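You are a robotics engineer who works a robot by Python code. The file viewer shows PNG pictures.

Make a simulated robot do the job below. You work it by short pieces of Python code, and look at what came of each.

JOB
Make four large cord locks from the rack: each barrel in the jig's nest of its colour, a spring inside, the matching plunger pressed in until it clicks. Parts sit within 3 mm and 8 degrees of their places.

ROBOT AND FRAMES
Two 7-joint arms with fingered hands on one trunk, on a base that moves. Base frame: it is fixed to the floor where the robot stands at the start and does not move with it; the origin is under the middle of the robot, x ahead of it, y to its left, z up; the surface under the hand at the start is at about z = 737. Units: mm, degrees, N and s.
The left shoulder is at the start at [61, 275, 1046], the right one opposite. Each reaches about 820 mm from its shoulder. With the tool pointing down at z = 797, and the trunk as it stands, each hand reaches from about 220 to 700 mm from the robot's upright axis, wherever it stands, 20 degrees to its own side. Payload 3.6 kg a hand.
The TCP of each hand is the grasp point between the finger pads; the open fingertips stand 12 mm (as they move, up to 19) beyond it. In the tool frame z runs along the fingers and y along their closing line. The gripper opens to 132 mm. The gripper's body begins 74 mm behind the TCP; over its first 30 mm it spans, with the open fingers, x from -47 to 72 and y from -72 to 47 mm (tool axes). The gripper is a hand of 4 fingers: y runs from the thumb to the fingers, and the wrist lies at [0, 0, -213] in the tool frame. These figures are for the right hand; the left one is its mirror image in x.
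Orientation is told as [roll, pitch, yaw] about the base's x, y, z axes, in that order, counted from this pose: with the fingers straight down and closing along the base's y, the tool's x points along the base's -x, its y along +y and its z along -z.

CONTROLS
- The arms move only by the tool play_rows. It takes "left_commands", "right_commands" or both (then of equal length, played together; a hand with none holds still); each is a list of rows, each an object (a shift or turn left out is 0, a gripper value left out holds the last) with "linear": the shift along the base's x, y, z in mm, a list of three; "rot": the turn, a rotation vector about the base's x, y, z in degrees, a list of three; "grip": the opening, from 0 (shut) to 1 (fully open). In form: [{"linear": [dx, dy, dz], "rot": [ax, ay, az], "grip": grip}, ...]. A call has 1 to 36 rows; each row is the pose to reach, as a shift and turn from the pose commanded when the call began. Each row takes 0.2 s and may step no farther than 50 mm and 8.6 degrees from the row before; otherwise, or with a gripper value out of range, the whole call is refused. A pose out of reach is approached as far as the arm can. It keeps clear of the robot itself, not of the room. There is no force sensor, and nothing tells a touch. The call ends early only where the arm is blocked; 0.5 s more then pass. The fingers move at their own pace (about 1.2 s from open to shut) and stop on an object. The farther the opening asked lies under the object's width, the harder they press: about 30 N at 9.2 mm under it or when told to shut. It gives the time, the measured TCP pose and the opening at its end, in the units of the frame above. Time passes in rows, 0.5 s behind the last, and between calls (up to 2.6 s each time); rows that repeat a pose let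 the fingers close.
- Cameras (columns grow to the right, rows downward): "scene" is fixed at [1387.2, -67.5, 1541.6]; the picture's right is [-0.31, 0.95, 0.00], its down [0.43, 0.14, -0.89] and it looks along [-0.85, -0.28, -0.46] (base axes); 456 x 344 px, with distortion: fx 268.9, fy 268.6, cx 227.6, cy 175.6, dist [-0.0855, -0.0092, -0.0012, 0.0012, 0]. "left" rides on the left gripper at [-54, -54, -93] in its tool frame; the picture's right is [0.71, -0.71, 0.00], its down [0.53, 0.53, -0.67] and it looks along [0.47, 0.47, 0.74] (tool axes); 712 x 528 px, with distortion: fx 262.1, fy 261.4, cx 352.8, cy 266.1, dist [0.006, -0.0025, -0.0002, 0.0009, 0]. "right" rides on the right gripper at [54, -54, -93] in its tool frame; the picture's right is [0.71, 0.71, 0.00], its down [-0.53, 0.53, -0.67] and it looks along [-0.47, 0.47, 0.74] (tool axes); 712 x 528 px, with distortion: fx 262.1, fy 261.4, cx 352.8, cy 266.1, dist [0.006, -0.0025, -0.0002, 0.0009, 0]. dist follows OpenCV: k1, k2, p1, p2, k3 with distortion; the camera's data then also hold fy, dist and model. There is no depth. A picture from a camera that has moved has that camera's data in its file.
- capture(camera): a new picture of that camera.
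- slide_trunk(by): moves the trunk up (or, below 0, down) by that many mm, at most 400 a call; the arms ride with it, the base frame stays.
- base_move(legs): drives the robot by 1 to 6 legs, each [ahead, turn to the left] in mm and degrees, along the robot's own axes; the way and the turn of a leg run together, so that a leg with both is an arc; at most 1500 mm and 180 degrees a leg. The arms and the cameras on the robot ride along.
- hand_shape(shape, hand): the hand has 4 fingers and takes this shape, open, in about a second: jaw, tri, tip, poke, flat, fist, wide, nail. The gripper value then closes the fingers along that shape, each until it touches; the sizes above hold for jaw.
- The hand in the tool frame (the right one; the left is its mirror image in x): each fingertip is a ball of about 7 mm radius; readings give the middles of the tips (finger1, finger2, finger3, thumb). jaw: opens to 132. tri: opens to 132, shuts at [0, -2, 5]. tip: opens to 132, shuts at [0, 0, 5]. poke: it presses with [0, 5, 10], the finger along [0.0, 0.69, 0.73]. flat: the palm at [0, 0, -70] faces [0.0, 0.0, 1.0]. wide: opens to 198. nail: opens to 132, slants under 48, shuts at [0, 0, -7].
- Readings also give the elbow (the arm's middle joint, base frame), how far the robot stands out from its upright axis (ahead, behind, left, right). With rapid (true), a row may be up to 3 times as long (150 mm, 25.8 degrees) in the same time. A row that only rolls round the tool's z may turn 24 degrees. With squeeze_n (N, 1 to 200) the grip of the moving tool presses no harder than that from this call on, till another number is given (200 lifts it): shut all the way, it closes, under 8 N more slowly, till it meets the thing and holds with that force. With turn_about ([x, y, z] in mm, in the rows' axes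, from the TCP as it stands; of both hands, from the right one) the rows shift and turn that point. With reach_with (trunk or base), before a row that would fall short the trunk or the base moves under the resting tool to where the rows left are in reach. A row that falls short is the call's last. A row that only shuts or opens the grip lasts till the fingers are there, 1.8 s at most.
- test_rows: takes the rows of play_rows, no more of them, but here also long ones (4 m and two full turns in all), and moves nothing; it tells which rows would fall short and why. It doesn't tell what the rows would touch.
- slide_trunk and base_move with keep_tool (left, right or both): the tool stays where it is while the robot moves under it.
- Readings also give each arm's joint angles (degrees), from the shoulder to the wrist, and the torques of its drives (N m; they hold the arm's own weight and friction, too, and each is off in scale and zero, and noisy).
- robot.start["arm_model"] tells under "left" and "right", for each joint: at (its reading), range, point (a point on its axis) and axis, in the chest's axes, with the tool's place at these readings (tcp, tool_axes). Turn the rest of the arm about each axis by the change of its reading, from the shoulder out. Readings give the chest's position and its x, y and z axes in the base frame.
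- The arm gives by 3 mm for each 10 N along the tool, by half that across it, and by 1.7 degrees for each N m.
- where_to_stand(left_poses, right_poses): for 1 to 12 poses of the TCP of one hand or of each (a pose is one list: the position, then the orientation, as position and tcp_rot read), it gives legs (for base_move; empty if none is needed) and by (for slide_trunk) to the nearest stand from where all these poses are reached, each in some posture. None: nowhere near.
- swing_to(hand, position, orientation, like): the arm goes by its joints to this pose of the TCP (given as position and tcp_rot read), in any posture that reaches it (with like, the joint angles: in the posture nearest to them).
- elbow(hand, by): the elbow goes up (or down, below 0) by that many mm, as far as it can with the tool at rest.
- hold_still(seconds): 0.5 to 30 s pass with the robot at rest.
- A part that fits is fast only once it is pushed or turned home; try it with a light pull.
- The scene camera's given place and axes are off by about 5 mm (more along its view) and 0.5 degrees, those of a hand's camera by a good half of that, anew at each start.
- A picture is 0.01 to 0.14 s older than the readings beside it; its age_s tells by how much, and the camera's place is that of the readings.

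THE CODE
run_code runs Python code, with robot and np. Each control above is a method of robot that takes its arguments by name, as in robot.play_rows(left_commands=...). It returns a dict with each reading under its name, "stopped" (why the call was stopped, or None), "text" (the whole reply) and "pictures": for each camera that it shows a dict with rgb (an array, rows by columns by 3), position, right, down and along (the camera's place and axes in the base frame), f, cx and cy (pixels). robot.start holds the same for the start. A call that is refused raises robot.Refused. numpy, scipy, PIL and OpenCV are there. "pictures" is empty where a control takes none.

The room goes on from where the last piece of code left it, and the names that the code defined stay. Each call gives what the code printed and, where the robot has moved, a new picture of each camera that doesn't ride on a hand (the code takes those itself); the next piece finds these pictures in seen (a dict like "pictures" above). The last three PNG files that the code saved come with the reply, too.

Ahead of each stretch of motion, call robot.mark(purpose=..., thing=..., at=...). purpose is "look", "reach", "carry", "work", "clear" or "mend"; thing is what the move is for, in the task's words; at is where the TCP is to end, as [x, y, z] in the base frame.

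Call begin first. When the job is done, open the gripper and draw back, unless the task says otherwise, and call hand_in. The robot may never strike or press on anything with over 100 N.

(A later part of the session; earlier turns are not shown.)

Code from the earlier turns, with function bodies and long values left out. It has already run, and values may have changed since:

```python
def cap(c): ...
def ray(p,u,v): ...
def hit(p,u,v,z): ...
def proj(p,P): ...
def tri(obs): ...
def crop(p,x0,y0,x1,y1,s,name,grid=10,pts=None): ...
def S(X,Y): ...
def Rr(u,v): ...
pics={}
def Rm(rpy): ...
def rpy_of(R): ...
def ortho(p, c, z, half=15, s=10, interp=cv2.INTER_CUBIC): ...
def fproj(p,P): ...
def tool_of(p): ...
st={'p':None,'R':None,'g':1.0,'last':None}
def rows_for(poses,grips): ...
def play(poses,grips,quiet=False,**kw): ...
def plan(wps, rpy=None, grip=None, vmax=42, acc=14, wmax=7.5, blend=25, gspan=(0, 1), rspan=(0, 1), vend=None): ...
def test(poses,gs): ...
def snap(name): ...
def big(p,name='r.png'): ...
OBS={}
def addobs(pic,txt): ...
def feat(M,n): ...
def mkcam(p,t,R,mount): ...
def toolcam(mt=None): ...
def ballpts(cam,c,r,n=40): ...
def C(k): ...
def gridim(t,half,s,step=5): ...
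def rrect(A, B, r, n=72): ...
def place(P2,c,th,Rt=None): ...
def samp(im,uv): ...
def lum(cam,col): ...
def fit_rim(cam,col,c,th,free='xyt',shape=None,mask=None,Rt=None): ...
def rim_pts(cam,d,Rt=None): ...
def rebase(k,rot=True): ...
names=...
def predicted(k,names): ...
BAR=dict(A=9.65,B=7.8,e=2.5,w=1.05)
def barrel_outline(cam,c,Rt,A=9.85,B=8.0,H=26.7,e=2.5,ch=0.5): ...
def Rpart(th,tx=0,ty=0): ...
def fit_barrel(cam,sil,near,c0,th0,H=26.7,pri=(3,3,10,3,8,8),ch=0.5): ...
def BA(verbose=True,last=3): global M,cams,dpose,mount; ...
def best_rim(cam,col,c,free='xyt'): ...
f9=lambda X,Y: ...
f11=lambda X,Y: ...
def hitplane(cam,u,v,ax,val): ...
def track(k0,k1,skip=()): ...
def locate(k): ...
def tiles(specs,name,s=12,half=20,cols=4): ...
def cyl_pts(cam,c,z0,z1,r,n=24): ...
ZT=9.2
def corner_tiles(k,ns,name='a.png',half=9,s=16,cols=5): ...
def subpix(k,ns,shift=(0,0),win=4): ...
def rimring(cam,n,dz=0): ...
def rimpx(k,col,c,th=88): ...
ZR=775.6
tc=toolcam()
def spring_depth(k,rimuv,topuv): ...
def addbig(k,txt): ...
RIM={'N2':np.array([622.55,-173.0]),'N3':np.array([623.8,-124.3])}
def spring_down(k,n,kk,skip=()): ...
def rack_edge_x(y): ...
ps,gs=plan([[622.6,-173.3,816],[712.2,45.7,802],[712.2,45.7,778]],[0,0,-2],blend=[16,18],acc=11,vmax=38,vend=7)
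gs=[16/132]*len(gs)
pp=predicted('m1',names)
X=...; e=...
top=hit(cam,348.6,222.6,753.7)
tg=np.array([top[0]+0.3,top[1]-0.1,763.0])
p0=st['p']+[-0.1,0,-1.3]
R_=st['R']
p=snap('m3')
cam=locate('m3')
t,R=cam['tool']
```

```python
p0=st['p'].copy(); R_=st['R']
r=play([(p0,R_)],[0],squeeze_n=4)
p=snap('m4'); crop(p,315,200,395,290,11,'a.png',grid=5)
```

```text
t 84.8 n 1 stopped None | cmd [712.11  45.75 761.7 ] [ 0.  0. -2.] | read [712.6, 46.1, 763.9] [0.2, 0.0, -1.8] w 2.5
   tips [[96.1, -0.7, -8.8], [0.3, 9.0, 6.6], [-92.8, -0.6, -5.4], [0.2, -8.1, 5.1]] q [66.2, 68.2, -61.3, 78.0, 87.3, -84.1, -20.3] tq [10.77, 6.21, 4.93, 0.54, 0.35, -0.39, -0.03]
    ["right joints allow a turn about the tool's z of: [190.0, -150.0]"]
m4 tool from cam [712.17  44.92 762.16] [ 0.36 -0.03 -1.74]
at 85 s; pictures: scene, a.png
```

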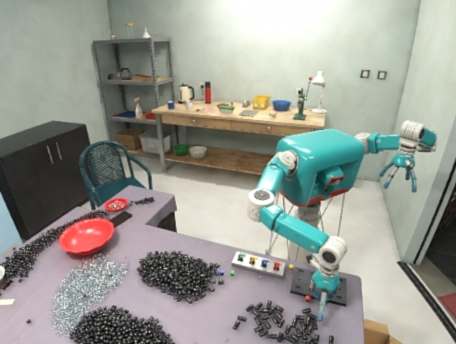

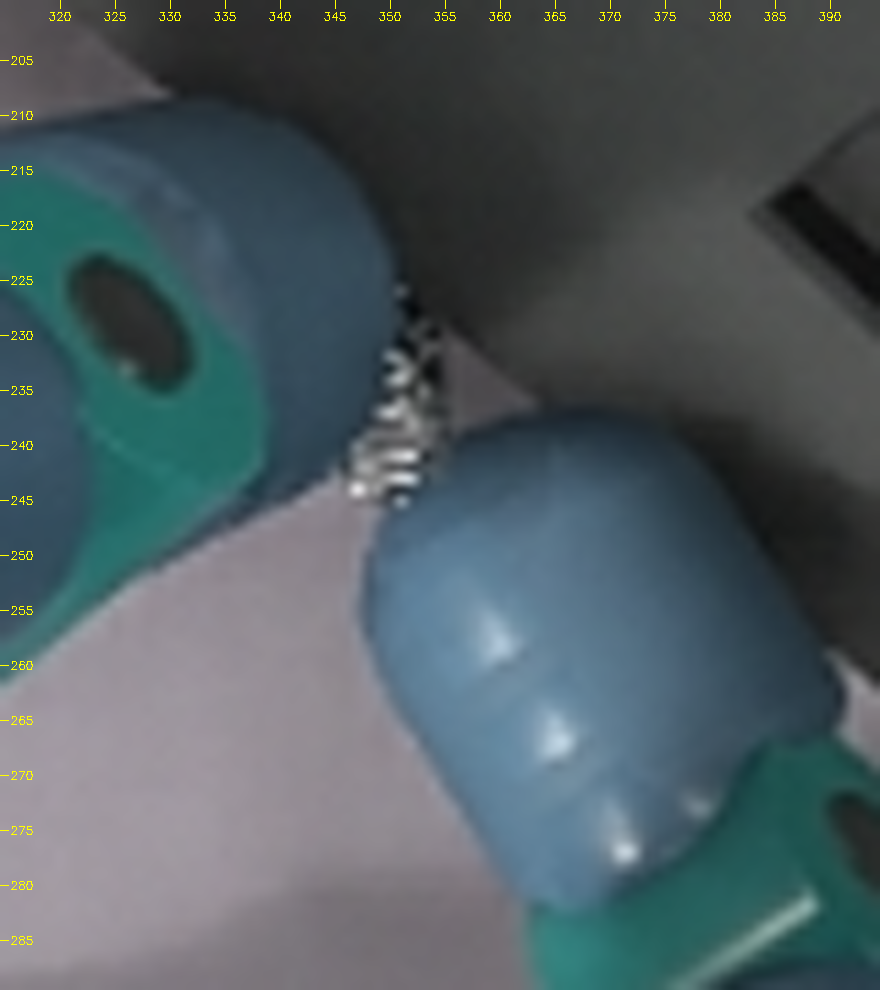

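```python
robot.mark(purpose="carry",thing="spring",at=[620.6,-221,792])
p0=st['p'].copy(); R_=st['R']
r=play([(p0+d,R_) for d in ([0.1,0,1.3],[1,0,2.4],[3.5,0,3],[6,0,3])],[0]*4)
p=snap('m5'); crop(p,315,200,395,290,11,'a.png',grid=5)
```

```text
t 86.0 n 4 stopped None | cmd [718.11  45.75 764.7 ] [ 0.  0. -2.] | read [719.3, 46.5, 765.9] [0.2, 0.1, -1.7] w 0.0
   tips [[87.1, -0.7, -2.4], [0.0, 7.1, 6.3], [-90.5, -0.4, -4.4], [0.1, -5.9, 6.2]] q [66.7, 67.7, -61.3, 76.1, 87.4, -84.6, -21.6] tq [12.02, 6.42, 5.43, 0.15, 0.02, -0.11, -0.04]
    ["right joints allow a turn about the tool's z of: [190.0, -150.0]"]
m5 tool from cam [717.89  45.54 764.9 ] [ 0.24  0.14 -1.73]
at 86 s; pictures: scene, a.png
```

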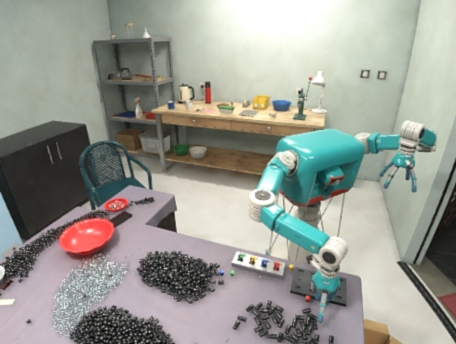

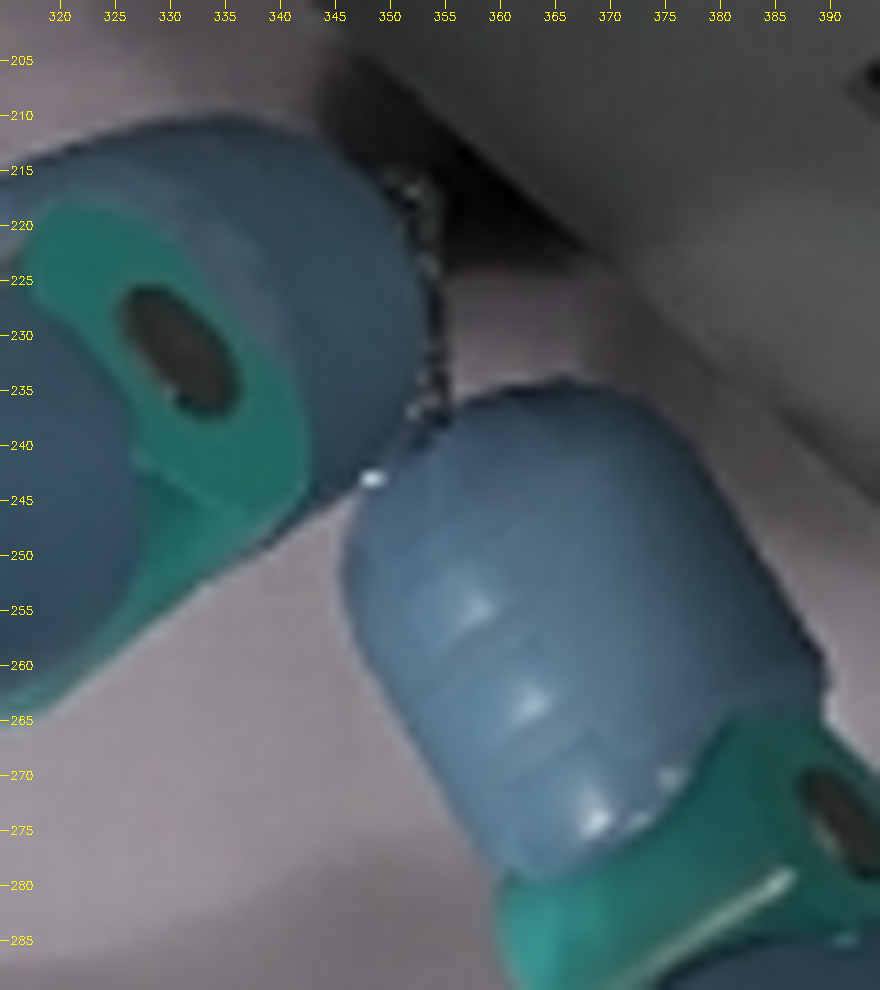

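```python
robot.mark(purpose="mend",thing="spring",at=[718,45.7,759.3])
p0=st['p']+[0,0,-1.2]; R_=st['R']
r=play([(p0,R_),(p0,R_),(p0,R_)],[0,0,15/132])
p=snap('m6'); track('m3','m6'); cam=locate('m6'); t,R=cam['tool']
crop(p,315,200,395,290,11,'a.png',grid=5,pts=np.vstack([cyl_pts(cam,t,737,753.7,2.65),fproj(tc,[[0,0,ZT]])]))
```

```text
t 87.9 n 3 stopped None | cmd [718.11  45.75 763.5 ] [ 0.  0. -2.] | read [718.2, 44.9, 764.0] [0.2, 0.0, -1.7] w 15.3
   tips [[93.3, 0.2, -6.9], [0.5, 14.3, 5.3], [-96.5, 0.1, -8.4], [0.4, -14.1, 4.3]] q [66.5, 67.7, -61.3, 76.2, 87.3, -84.4, -21.6] tq [11.86, 7.03, 5.57, 0.46, 0.03, -0.11, 0.01]
    ["right joints allow a turn about the tool's z of: [190.0, -150.0]"]
m6 tool from cam [718.76  44.28 763.  ] [ 0.22  0.11 -1.64]
[('P0pp', 231.2, 48.1), ('P1mm', 335.8, 93.7), ('P1mp', 372.1, 133.6), ('P1pm', 308.8, 125.9), ('P2mm', 419.3, 188.4), ('P2pp', 416.5, 233.8), ('Kpp', 472.7, 469.8), ('S1', 433.9, 27.1), ('S2', 505.3, 146.7)]
m6 dpose [-0.57  1.59  0.03 -0.66  0.09 -0.17] rms 39.0 tool [718.19  45.87 763.03] [-0.45  0.18 -1.82]
at 88 s; pictures: scene, a.png
```

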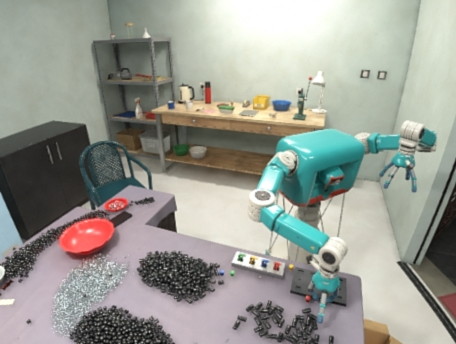

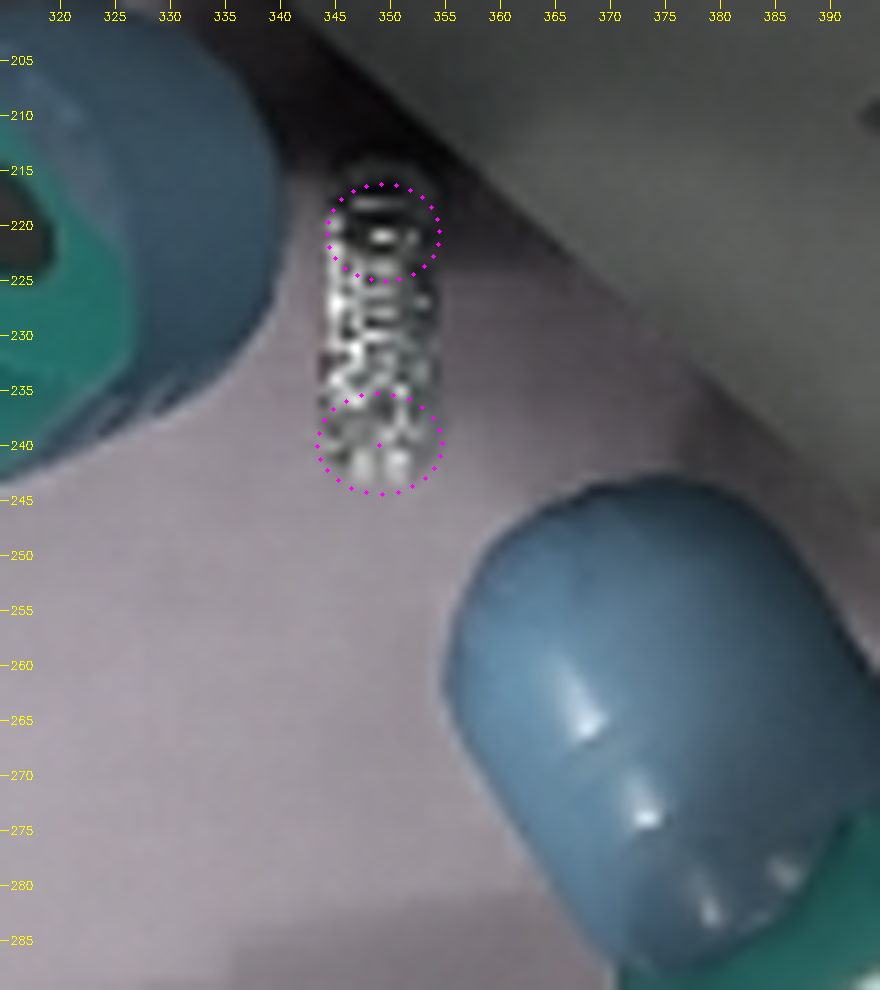

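```python
p0=st['p']+[-0.2,-0.1,-4.2]; R_=st['R']
r=play([(p0+[0,0,1.5],R_),(p0,R_),(p0,R_)],[15/132,15/132,0],squeeze_n=3)
p=snap('m7'); crop(p,315,200,395,290,8,'a.png',grid=5)
robot.mark(purpose="carry",thing="spring",at=[620.6,-221,792])
r=play([(p0+[0,0,dz],R_) for dz in (5,13,21)],[0]*3)
p=snap('m8'); crop(p,315,200,395,290,8,'b.png',grid=5)
```

```text
t 89.6 n 3 stopped None | cmd [717.91  45.65 759.3 ] [ 0.  0. -2.] | read [718.4, 44.9, 760.7] [0.2, 0.0, -1.7] w 0.0
   tips [[90.6, -0.5, -5.5], [0.0, 8.0, 5.8], [-93.7, 0.5, -6.7], [0.2, -6.5, 4.5]] q [66.2, 67.5, -61.4, 76.0, 87.1, -84.0, -21.7] tq [11.16, 6.7, 5.59, 0.36, 0.0, -0.05, -0.02]
    ["right joints allow a turn about the tool's z of: [190.0, -150.0]"]
m7 tool from cam [718.68  45.64 758.6 ] [ 0.33  0.12 -1.79]
t 90.7 n 3 stopped None | cmd [717.91  45.65 780.3 ] [ 0.  0. -2.] | read [718.4, 44.6, 781.3] [0.2, 0.0, -1.7] w 0.0
   tips [[86.9, -0.3, -2.0], [0.0, 8.0, 5.8], [-87.4, 0.4, -2.1], [-0.9, -6.0, 6.2]] q [67.7, 68.5, -60.5, 76.8, 87.9, -86.3, -21.5] tq [11.89, 6.55, 5.57, 0.42, 0.06, -0.17, 0.04]
    ["right joints allow a turn about the tool's z of: [190.0, -150.0]"]
m8 tool from cam [718.47  45.08 780.01] [ 0.15  0.04 -1.65]
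at 91 s; pictures: scene, a.png, b.png
```

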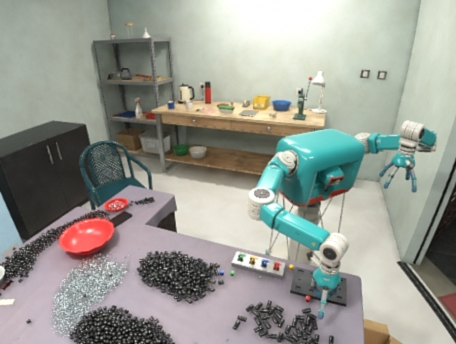

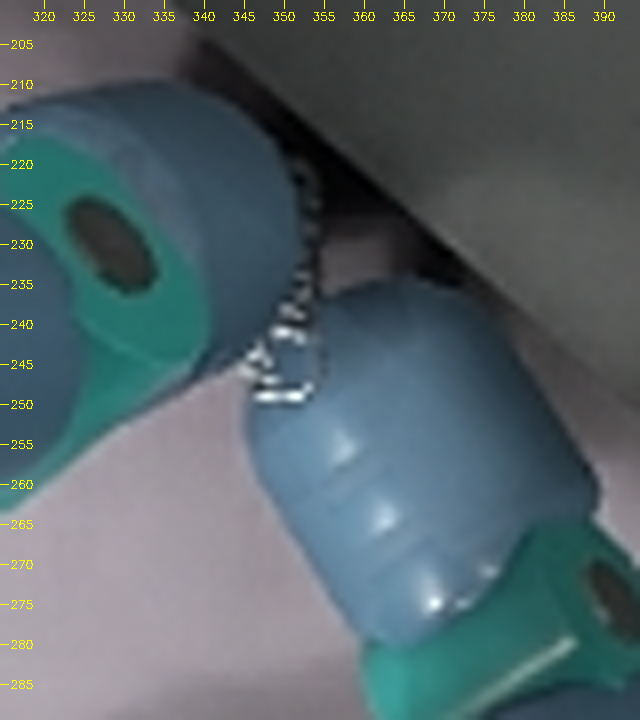

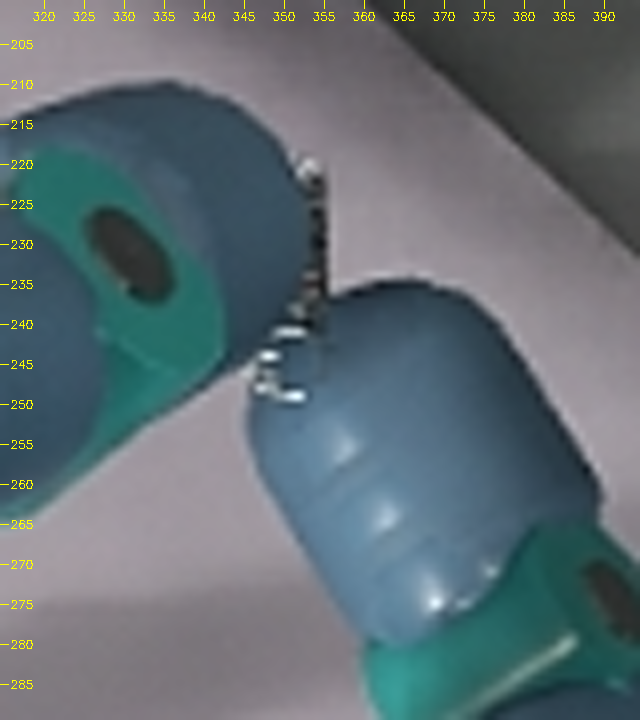

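```python
SP=hitplane(tc,350.3,245,2,5.2); print(SP)
ps,gs=plan([[712,20,814],[620.6,-220.6,814],[620.6,-220.6,801]],[0,0,-2],blend=[25,11],acc=11,vmax=38,vend=7)
r=play(ps,gs)
p=snap('n1'); big(p)
ns=['N1pm','N1mp','N1mm','N0mm','N0mp','N2mp','Jpm','Jmm','N3mp','N2mm']
corner_tiles('n1',ns,'b.png')
crop(p,310,170,400,260,11,'a.png',grid=5)
```

```text
[0.53 0.36 5.2 ]
t 93.8 n 13 stopped None | cmd [ 620.6 -220.6  801. ] [ 0.  0. -2.] | read [621.8, -221.3, 801.7] [0.2, 0.0, -1.7] w 0.0
   tips [[86.9, -0.3, -2.0], [0.0, 8.0, 5.8], [-87.4, 0.4, -2.1], [-0.9, -6.0, 6.2]] q [44.8, 122.5, -67.3, 118.2, 107.8, -57.0, -36.1] tq [2.3, 8.46, 4.97, -1.51, -0.01, -0.17, -0.05]
    ["right joints allow a turn about the tool's z of: [210.0, -130.0]"]
n1 tool from cam [ 621.17 -221.04  800.31] [ 0.29  0.07 -1.69]
{'N1pm': [323.5, 201.9], 'N1mp': [377.8, 205.9], 'N1mm': [348.6, 177.8], 'N0mm': [270.0, 102.1], 'N0mp': [311.8, 142.5], 'N2mp': [425.8, 252.1], 'Jpm': [197.2, 135.9], 'Jmm': [278.6, -6.0], 'N3mp': [462.5, 287.2], 'N2mm': [404.2, 231.3]}
at 94 s; pictures: scene, r.png, b.png, a.png
```

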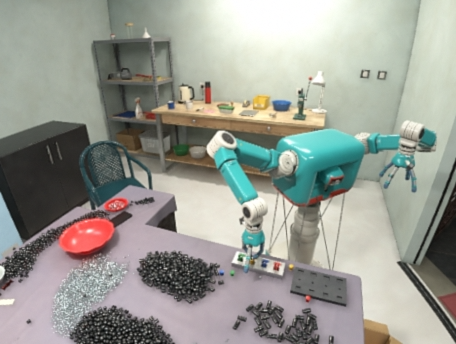

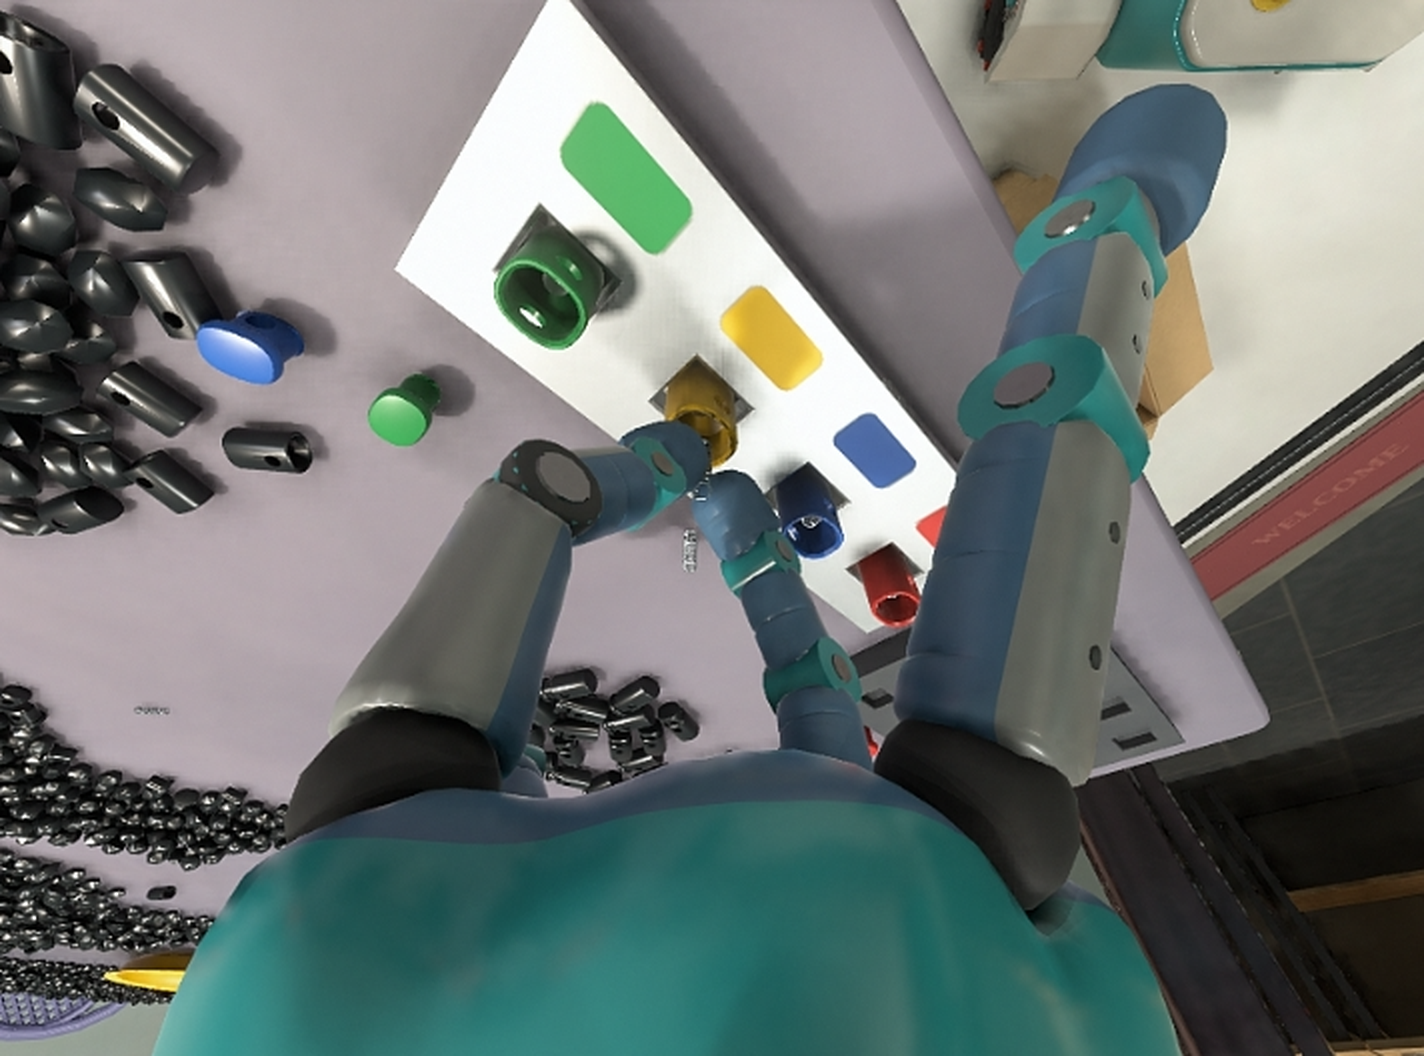

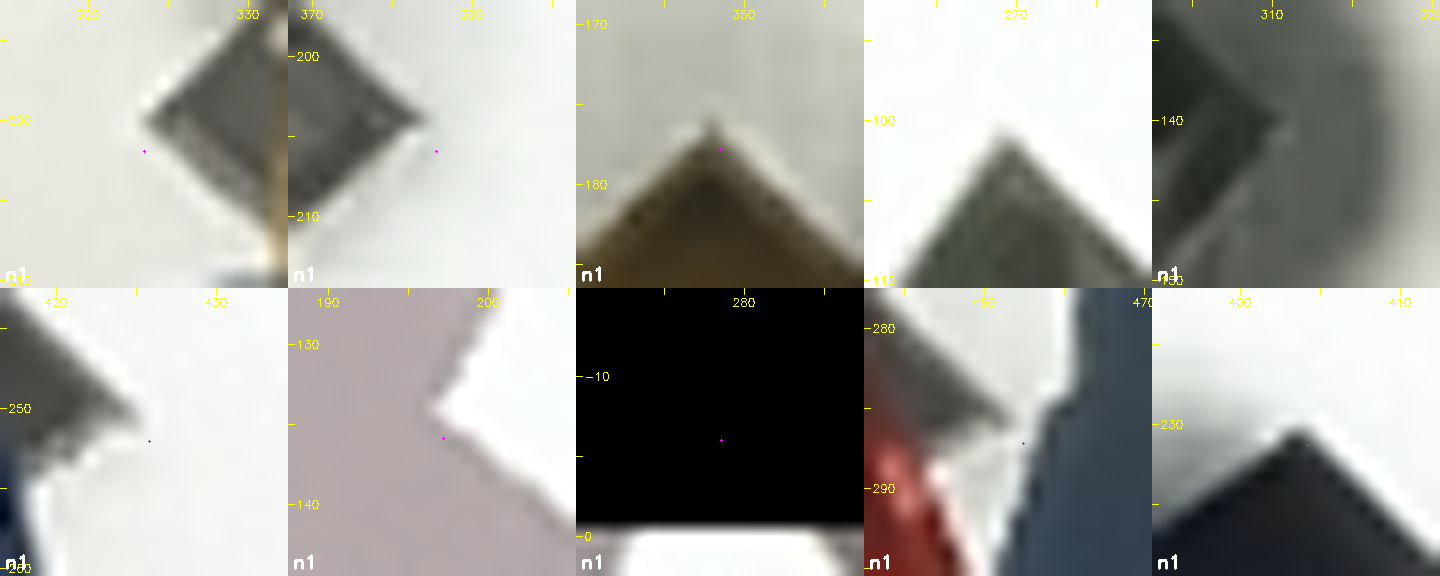

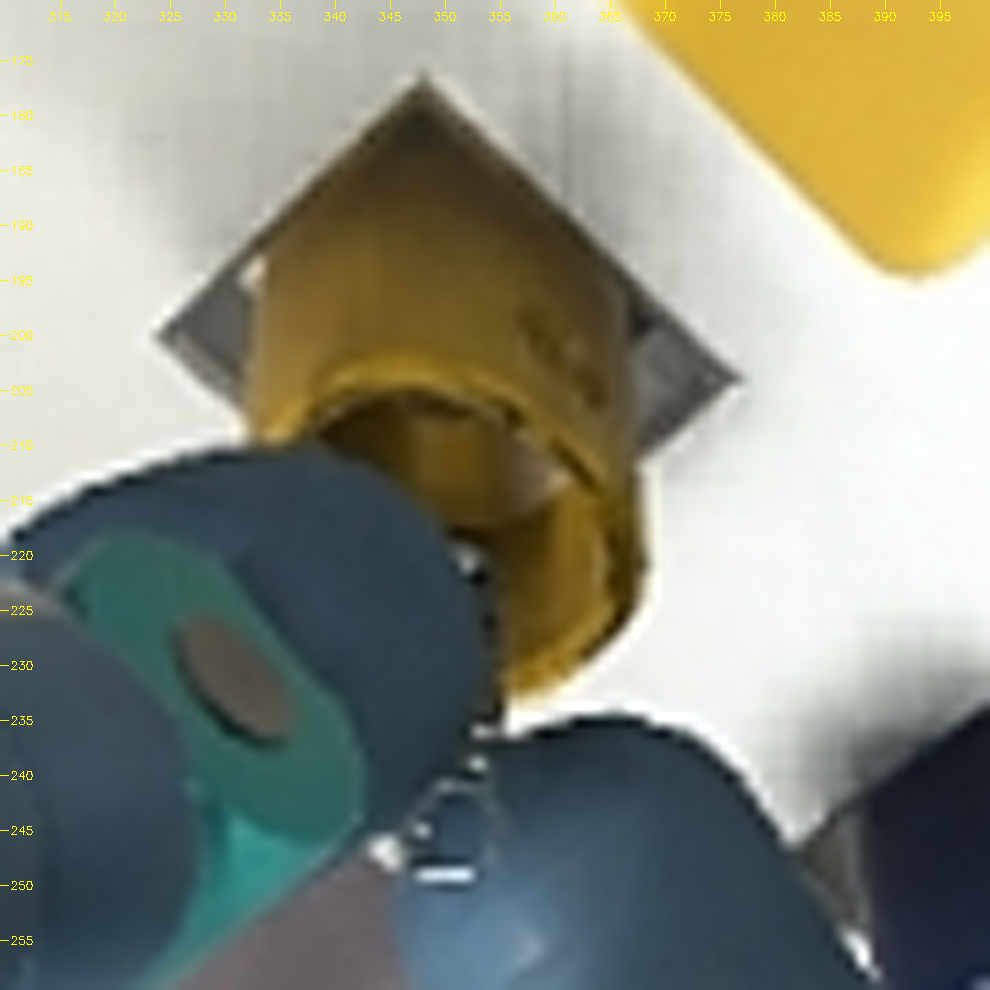

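```python
addobs('n1','N1pm 323.2 200;N1mp 377.4 204;N1mm 348.1 175.8;N0mm 269.2 100.2;N0mp 311.2 140.1;N2mp 425.3 250.4;Jpm 196.3 134.1;N3mp 461.8 285.6;N2mm 403.8 229.7')
cam=locate('n1')
d=fit_rim(cam,'G',[*feat(M,'N0')[:2],ZR],88,'xyt'); print(d)
def spring_down(k,n,kk,SP,skip=()):
    cam=C(k); t,R=cam['tool']; ft=np.array([SP[0],SP[1],SP[2]+16.7])
    tgt=np.r_[RIM[n]-(R@ft)[:2],792.3]; print('tool',t,'target',tgt)
    rebase(k,rot=False); R_=st['R']; p0=st['p'].copy()
    r=play([(p0+(tgt-p0)*[1,1,f],R_) for f in (.45,1)],[0]*2)
    p=snap(kk); track(k,kk,skip=skip); cam=locate(kk); t,R=cam['tool']
    foot=t+R@ft; err=RIM[n]-foot[:2]; print('spring foot',foot,'to axis',err)
    crop(p,310,180,400,270,8,'a.png',grid=5,pts=rim_pts(cam,dict(x=RIM[n][0],y=RIM[n][1],z=ZR,t=88,**BAR)))
    return err
err=spring_down('n1','N1','n2',SP,skip=('N1pm','N0mp','N3mp'))
if np.linalg.norm(err)<0.7:
    r=play([(st['p'].copy(),st['R'])],[16/132])
    p=snap('n3'); crop(p,310,180,400,270,8,'b.png',grid=5)
```

```text
n1 dpose [ 0.33  0.66  0.72  0.06  0.01 -0.03] rms 0.17 tool [ 621.5  -220.38  801.03] [ 0.35  0.08 -1.72]
{'x': 619.7, 'y': -267.95, 'z': 775.6, 't': 87.18, 'A': 9.65, 'B': 7.8, 'e': 2.5, 'w': 1.05, 'score': 18.54}
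tool [ 621.5  -220.38  801.03] target [ 621.12 -221.4   792.3 ]
t 94.5 n 2 stopped None | cmd [ 621.12 -221.4   792.3 ] [ 0.  0. -2.] | read [619.8, -222.2, 793.7] [0.2, 0.1, -1.7] w 0.0
   tips [[86.9, -0.3, -2.0], [0.0, 8.0, 5.8], [-87.4, 0.4, -2.1], [-0.9, -6.0, 6.2]] q [44.1, 121.8, -68.0, 118.2, 106.9, -55.7, -35.7] tq [2.39, 8.53, 4.5, -1.4, 0.07, -0.16, -0.03]
    ["right joints allow a turn about the tool's z of: [210.0, -130.0]"]
n2 tool from cam [ 619.2  -221.46  792.34] [ 0.22  0.17 -1.69]
[('N1mp', 379.1, 213.7), ('N1mm', 357.4, 182.6), ('N0mm', 265.9, 107.6), ('N2mp', 428.5, 260.5), ('Jpm', 189.9, 142.5), ('N2mm', 406.3, 239.4)]
n2 dpose [ 1.88  0.14  0.1   0.05  0.   -0.05] rms 2.62 tool [ 621.08 -221.32  792.44] [ 0.26  0.18 -1.74]
spring foot [ 620.49 -220.85  770.55] to axis [ 0.08 -0.04]
t 96.0 n 1 stopped None | cmd [ 621.12 -221.4   792.3 ] [ 0.  0. -2.] | read [620.0, -222.2, 793.8] [0.2, 0.0, -1.7] w 17.0
   tips [[96.4, 0.8, -8.7], [0.2, 14.7, 5.3], [-94.1, 0.1, -7.2], [0.3, -15.3, 5.7]] q [44.1, 121.8, -68.0, 118.2, 106.9, -55.7, -35.7] tq [2.37, 8.9, 4.43, -1.27, 0.03, -0.12, -0.01]
    ["right joints allow a turn about the tool's z of: [210.0, -130.0]"]
n3 tool from cam [ 619.43 -221.44  792.47] [ 0.22  0.15 -1.68]
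at 96 s; pictures: scene, a.png, b.png
```

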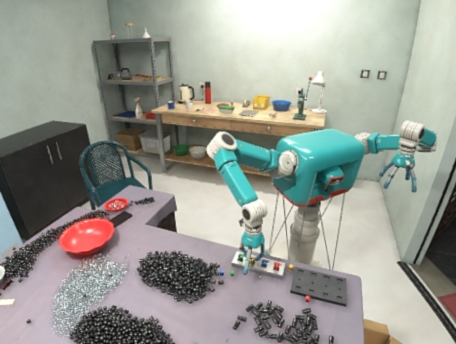

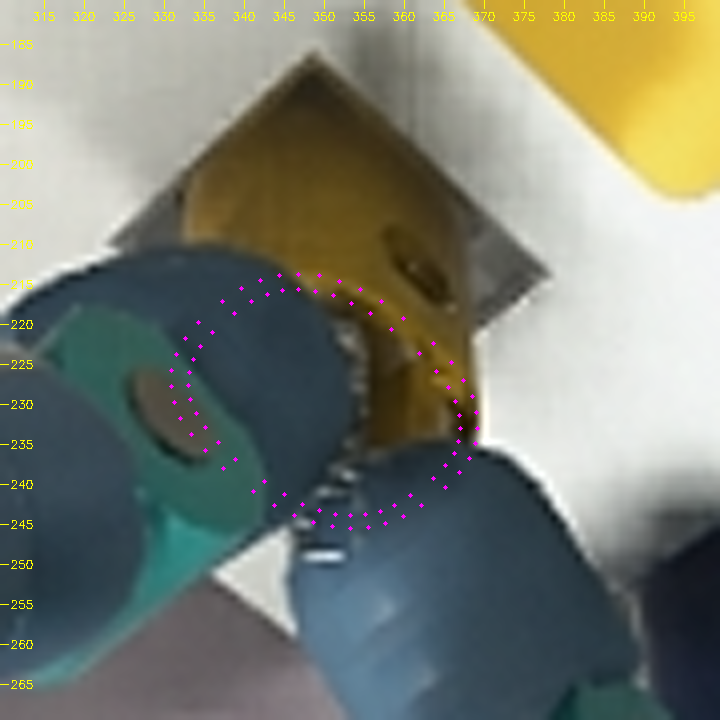

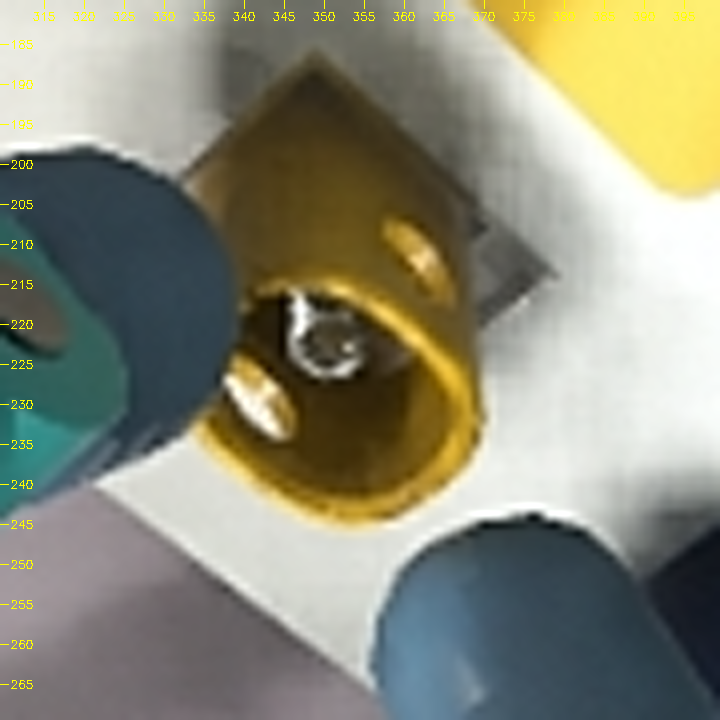

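```python
X1,e=tri([(C('b1'),270,134.5),(C('f1'),223.3,198.3),(C('h1'),184.5,249.5),(C('j1'),225,202.7),(C('n1'),344.2,281.5)]); print(X1,e)
robot.mark(purpose="clear",thing="spring",at=[621,-221.4,806])
robot.mark(purpose="reach",thing="spring",at=[674.5,-176.4,760])
rebase('n2',rot=False)
ps,gs=plan([[621.1,-221.3,810],[674.5,-176.4,806],[674.5,-176.4,778]],[0,5,-2],blend=[12,18],acc=9,vend=7)
gs=[16/132]*len(gs)
r=play(ps,gs)
p=snap('o1'); big(p)
crop(p,300,170,410,280,9,'a.png',grid=5,pts=cyl_pts(C('o1'),X1,737,753.6,2.65))
corner_tiles('o1',['N1pp','N1pm','N2pm','N2pp','N3pm','N3pp','Jpp','Kpm','N3mm','N2mm'],'b.png')
```

```text
[ 673.81 -176.3   753.7 ] [array([ 0.6, -0.6]), array([ 0.2, -0.1]), array([ 0.1, -0.4]), array([0.1, 0.2]), array([0.4, 0.6])]
t 98.0 n 8 stopped None | cmd [ 674.5 -176.4  778. ] [-0.  5. -2.] | read [673.3, -178.7, 778.2] [0.0, 4.7, -2.0] w 16.1
   tips [[95.0, 0.0, -7.7], [0.2, 14.5, 4.8], [-91.5, 0.1, -5.4], [0.3, -15.3, 5.7]] q [46.1, 105.6, -61.7, 100.6, 106.9, -69.2, -37.2] tq [4.73, 9.74, 5.15, -1.0, -0.01, -0.03, -0.01]
    ["right joints allow a turn about the tool's z of: [210.0, -130.0]"]
o1 tool from cam [ 673.68 -177.83  777.26] [ 0.07  4.81 -2.01]
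{'N1pp': [362.1, 107.1], 'N1pm': [313.7, 49.9], 'N2pm': [402.6, 154.8], 'N2pp': [433.6, 191.2], 'N3pm': [460.7, 223.0], 'N3pp': [482.3, 248.3], 'Jpp': [470.9, 279.0], 'Kpm': [431.6, 333.4], 'N3mm': [497.3, 196.2], 'N2mm': [442.8, 116.3]}
at 98 s; pictures: scene, r.png, a.png, b.png
```

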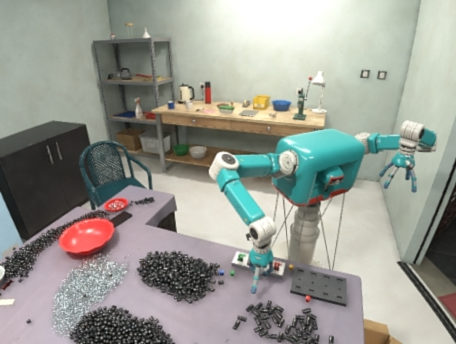

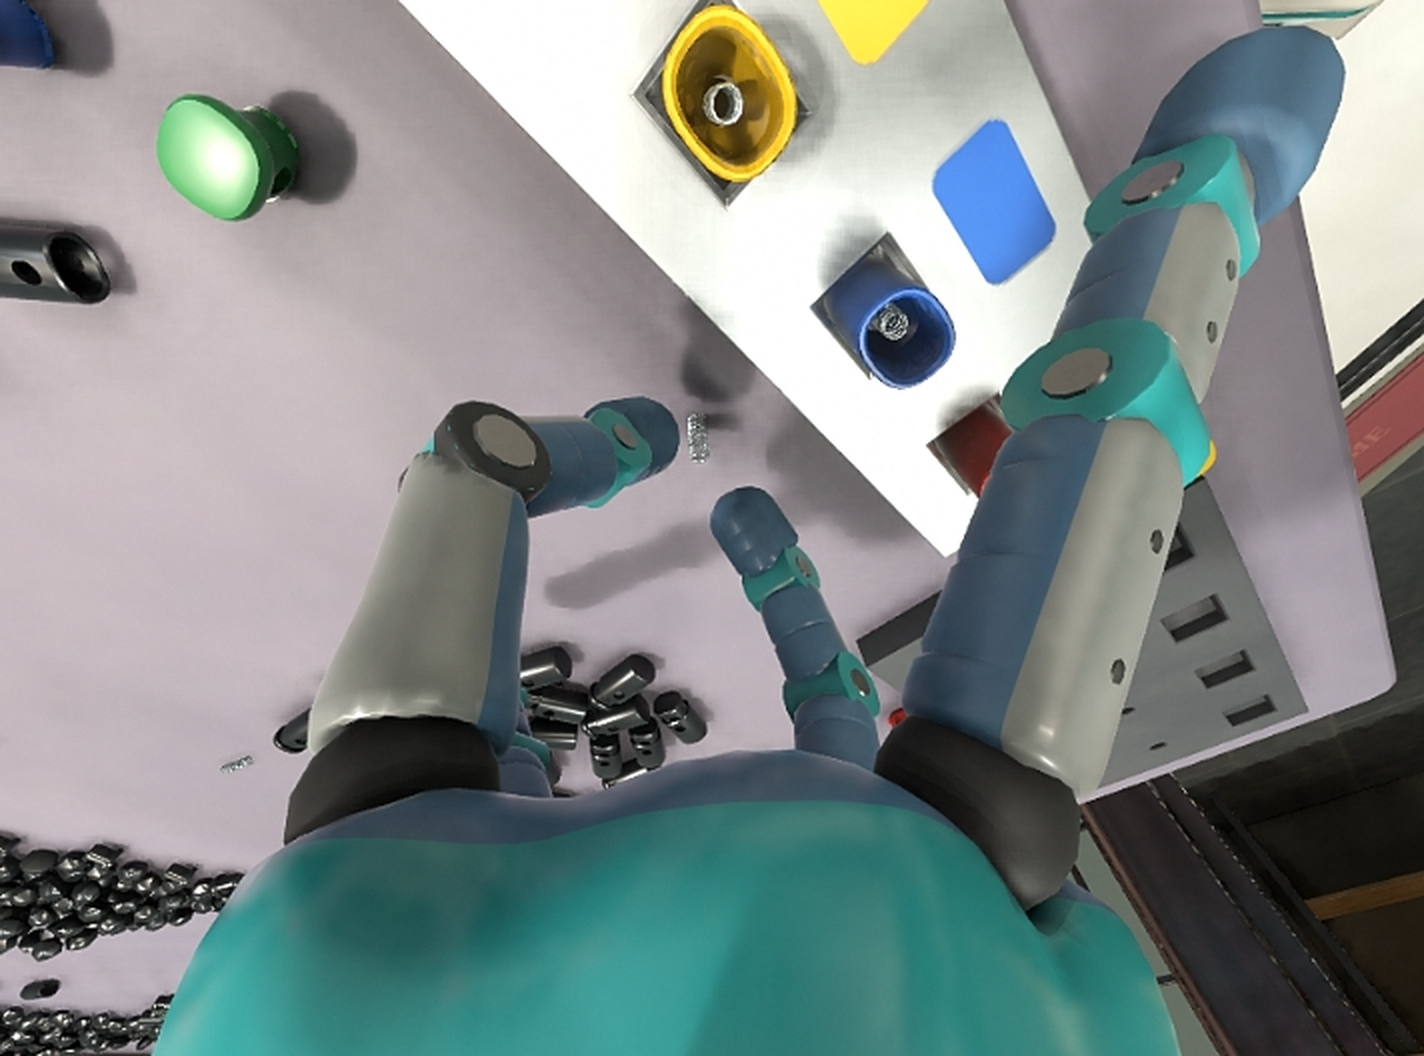

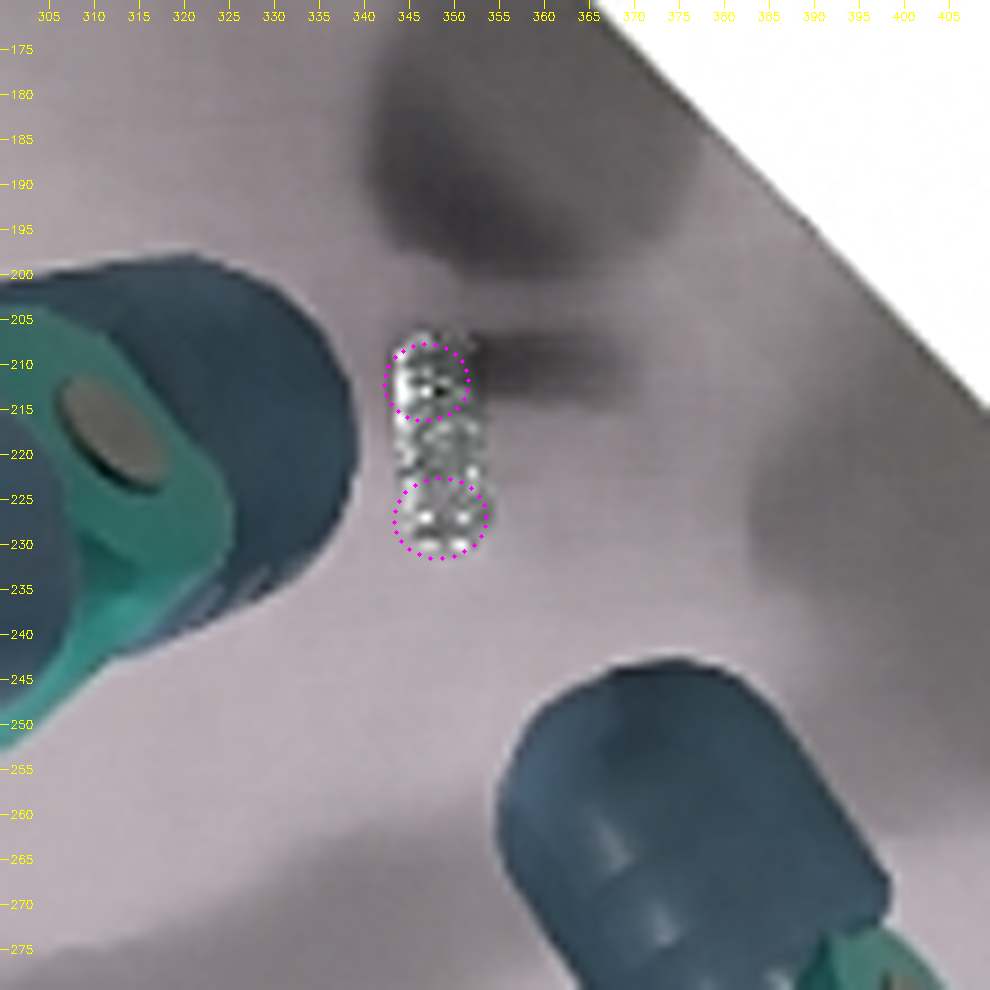

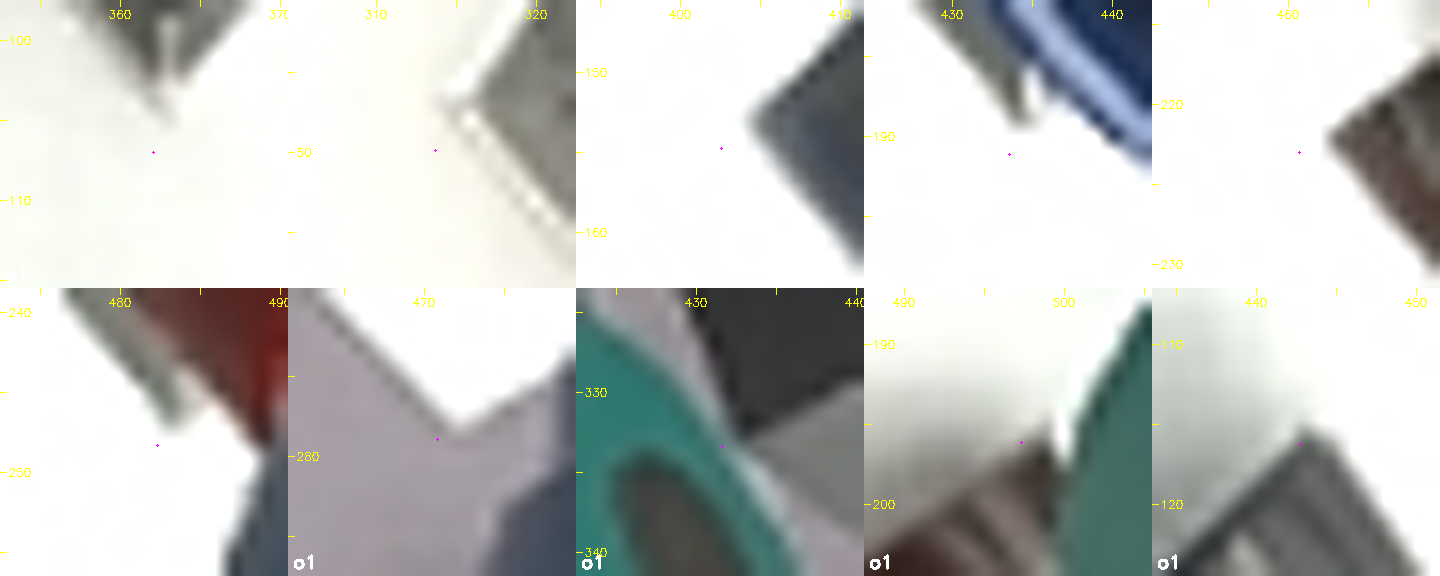

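```python
addobs('o1','N1pp 363.2 105.4;N1pm 314.2 47;N2pm 403.8 153;N2pp 434.9 189.8;N3pm 462 222;N3pp 483.3 247.6;Jpp 472.2 278.7;Kpm 432.5 333.2;N2mm 443.6 114.6')
cam=locate('o1')
dY=fit_rim(cam,'Y',[*RIM['N1'],ZR],88,'xyt'); print(dY)
dB=fit_rim(cam,'B',[*RIM['N2'],ZR],88,'xyt'); print(dB)
OBS['n3']=[o for o in OBS['n2'] if o[0]!='N1mm']; locate('n3')
crop(pics['o1'],310,0,420,110,10,'a.png',grid=5,pts=cyl_pts(cam,(dY['x'],dY['y']),751.3,768.2,2.65,16))
crop(pics['o1'],400,110,490,200,10,'b.png',grid=5,pts=cyl_pts(cam,(dB['x'],dB['y']),751.3,768.2,2.65,16))
print(tri([(cam,361.3,51.3),(C('n3'),350.3,222.3)]))
```

```text
o1 dpose [ 0.7   0.24 -0.29 -0.02  0.01 -0.03] rms 0.23 tool [ 674.38 -177.59  776.97] [ 0.05  4.82 -2.03]
{'x': 620.52, 'y': -220.85, 'z': 775.6, 't': 87.98, 'A': 9.65, 'B': 7.8, 'e': 2.5, 'w': 1.05, 'score': 16.35}
{'x': 622.41, 'y': -172.63, 'z': 775.6, 't': 86.73, 'A': 9.65, 'B': 7.8, 'e': 2.5, 'w': 1.05, 'score': 21.48}
n3 dpose [ 1.5   0.13 -0.02  0.03 -0.   -0.05] rms 0.15 tool [ 620.93 -221.31  792.45] [ 0.25  0.15 -1.73]
(array([ 620.62, -220.84,  768.08]), [array([0.5, 0.1]), array([-0.3, -0. ])])
at 98 s; pictures: a.png, b.png
```

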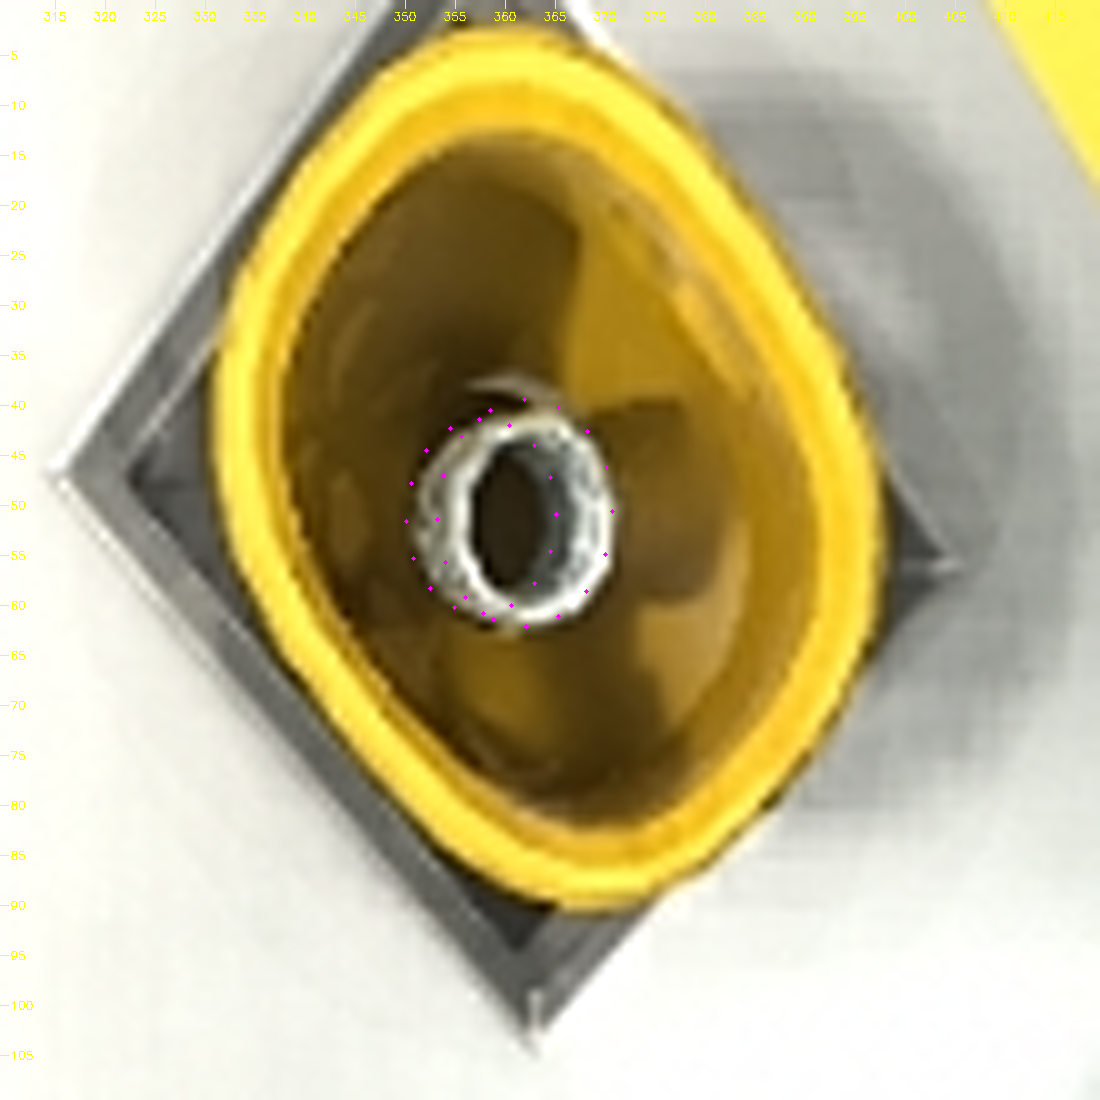

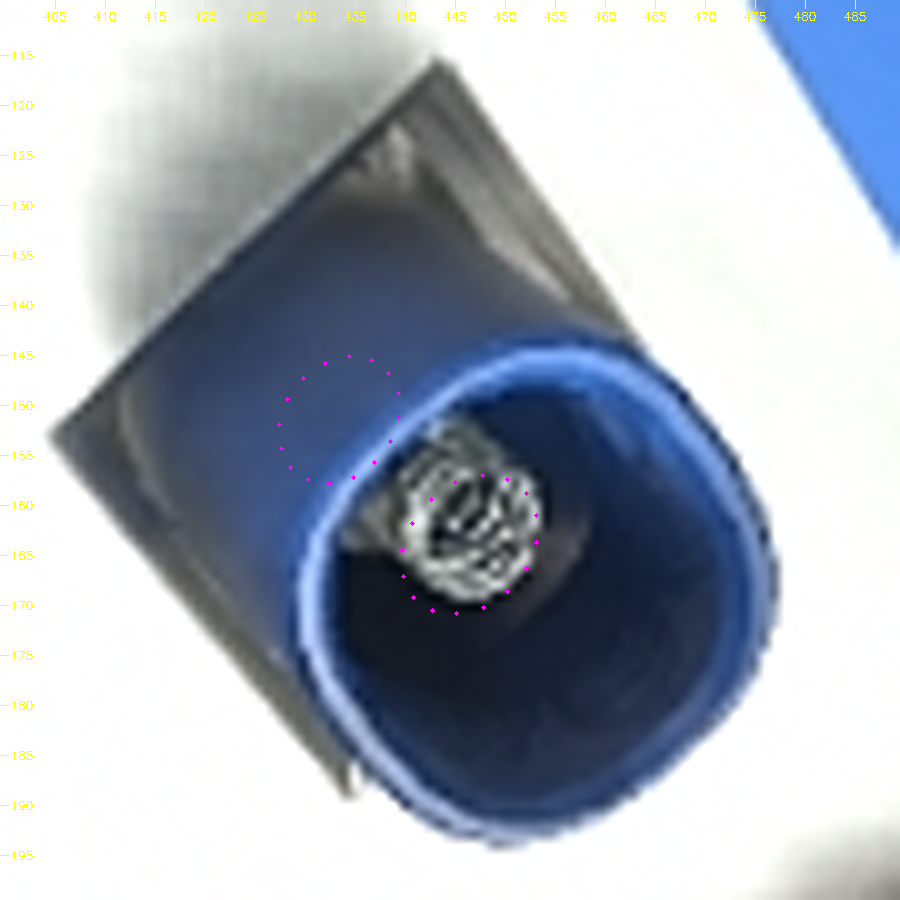

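```python
RIM['N1']=np.array([620.55,-220.87]); RIM['N2']=np.array([622.45,-172.8]); RIM['N0']=np.array([619.65,-268.0])
cam=C('o1'); t,R=cam['tool']
top=hit(cam,349,226.6,753.6); print(top,hit(cam,347.6,210.8,737))
rebase('o1',rot=False); R_=st['R']; p0=st['p'].copy()
tg=np.array([top[0],top[1],750.3])-R@np.array([0,0.1,ZT]); print(tg)
r=play([(p0+(tg-p0)*[g,g,f],R_) for g,f in ((.7,.3),(1,.65),(1,.88),(1,1))],[16/132]*4)
p=snap('o2'); track('o1','o2',skip=('N1pp','N1pm','N2pp','N3pp','Kpm')); cam=locate('o2'); t,R=cam['tool']
print('pinch middle',t+R@np.array([0,0.1,ZT]),'spring',top)
crop(p,315,200,395,290,11,'a.png',grid=5,pts=np.vstack([cyl_pts(cam,top,737,753.6,2.65),fproj(tc,[[0,0,ZT]])]))
```

```text
[ 673.95 -176.2   753.6 ] [ 673.57 -176.42  737.  ]
[ 674.72 -176.34  759.47]
t 99.3 n 4 stopped None | cmd [ 674.72 -176.34  759.47] [-0.  5. -2.] | read [674.6, -175.8, 760.3] [0.0, 4.7, -2.0] w 16.1
   tips [[95.0, 0.0, -7.7], [0.2, 14.5, 4.8], [-91.5, 0.1, -5.4], [0.3, -15.3, 5.7]] q [45.0, 103.8, -62.4, 100.1, 105.5, -67.3, -36.7] tq [5.64, 9.92, 5.38, -1.15, -0.03, -0.19, 0.06]
    ["right joints allow a turn about the tool's z of: [210.0, -130.0]"]
o2 tool from cam [ 672.61 -176.44  759.86] [-0.09  4.75 -2.05]
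[('N2pm', 411.3, 163.7), ('N3pm', 475.4, 239.2), ('Jpp', 470.5, 285.4), ('N2mm', 458.3, 119.5)]
o2 dpose [ 1.9   0.06  1.23  0.09 -0.02  0.04] rms 5.97 tool [ 674.51 -176.38  761.09] [ 0.    4.74 -2.  ]
pinch middle [ 673.75 -176.25  751.92] spring [ 673.95 -176.2   753.6 ]
at 99 s; pictures: scene, a.png
```

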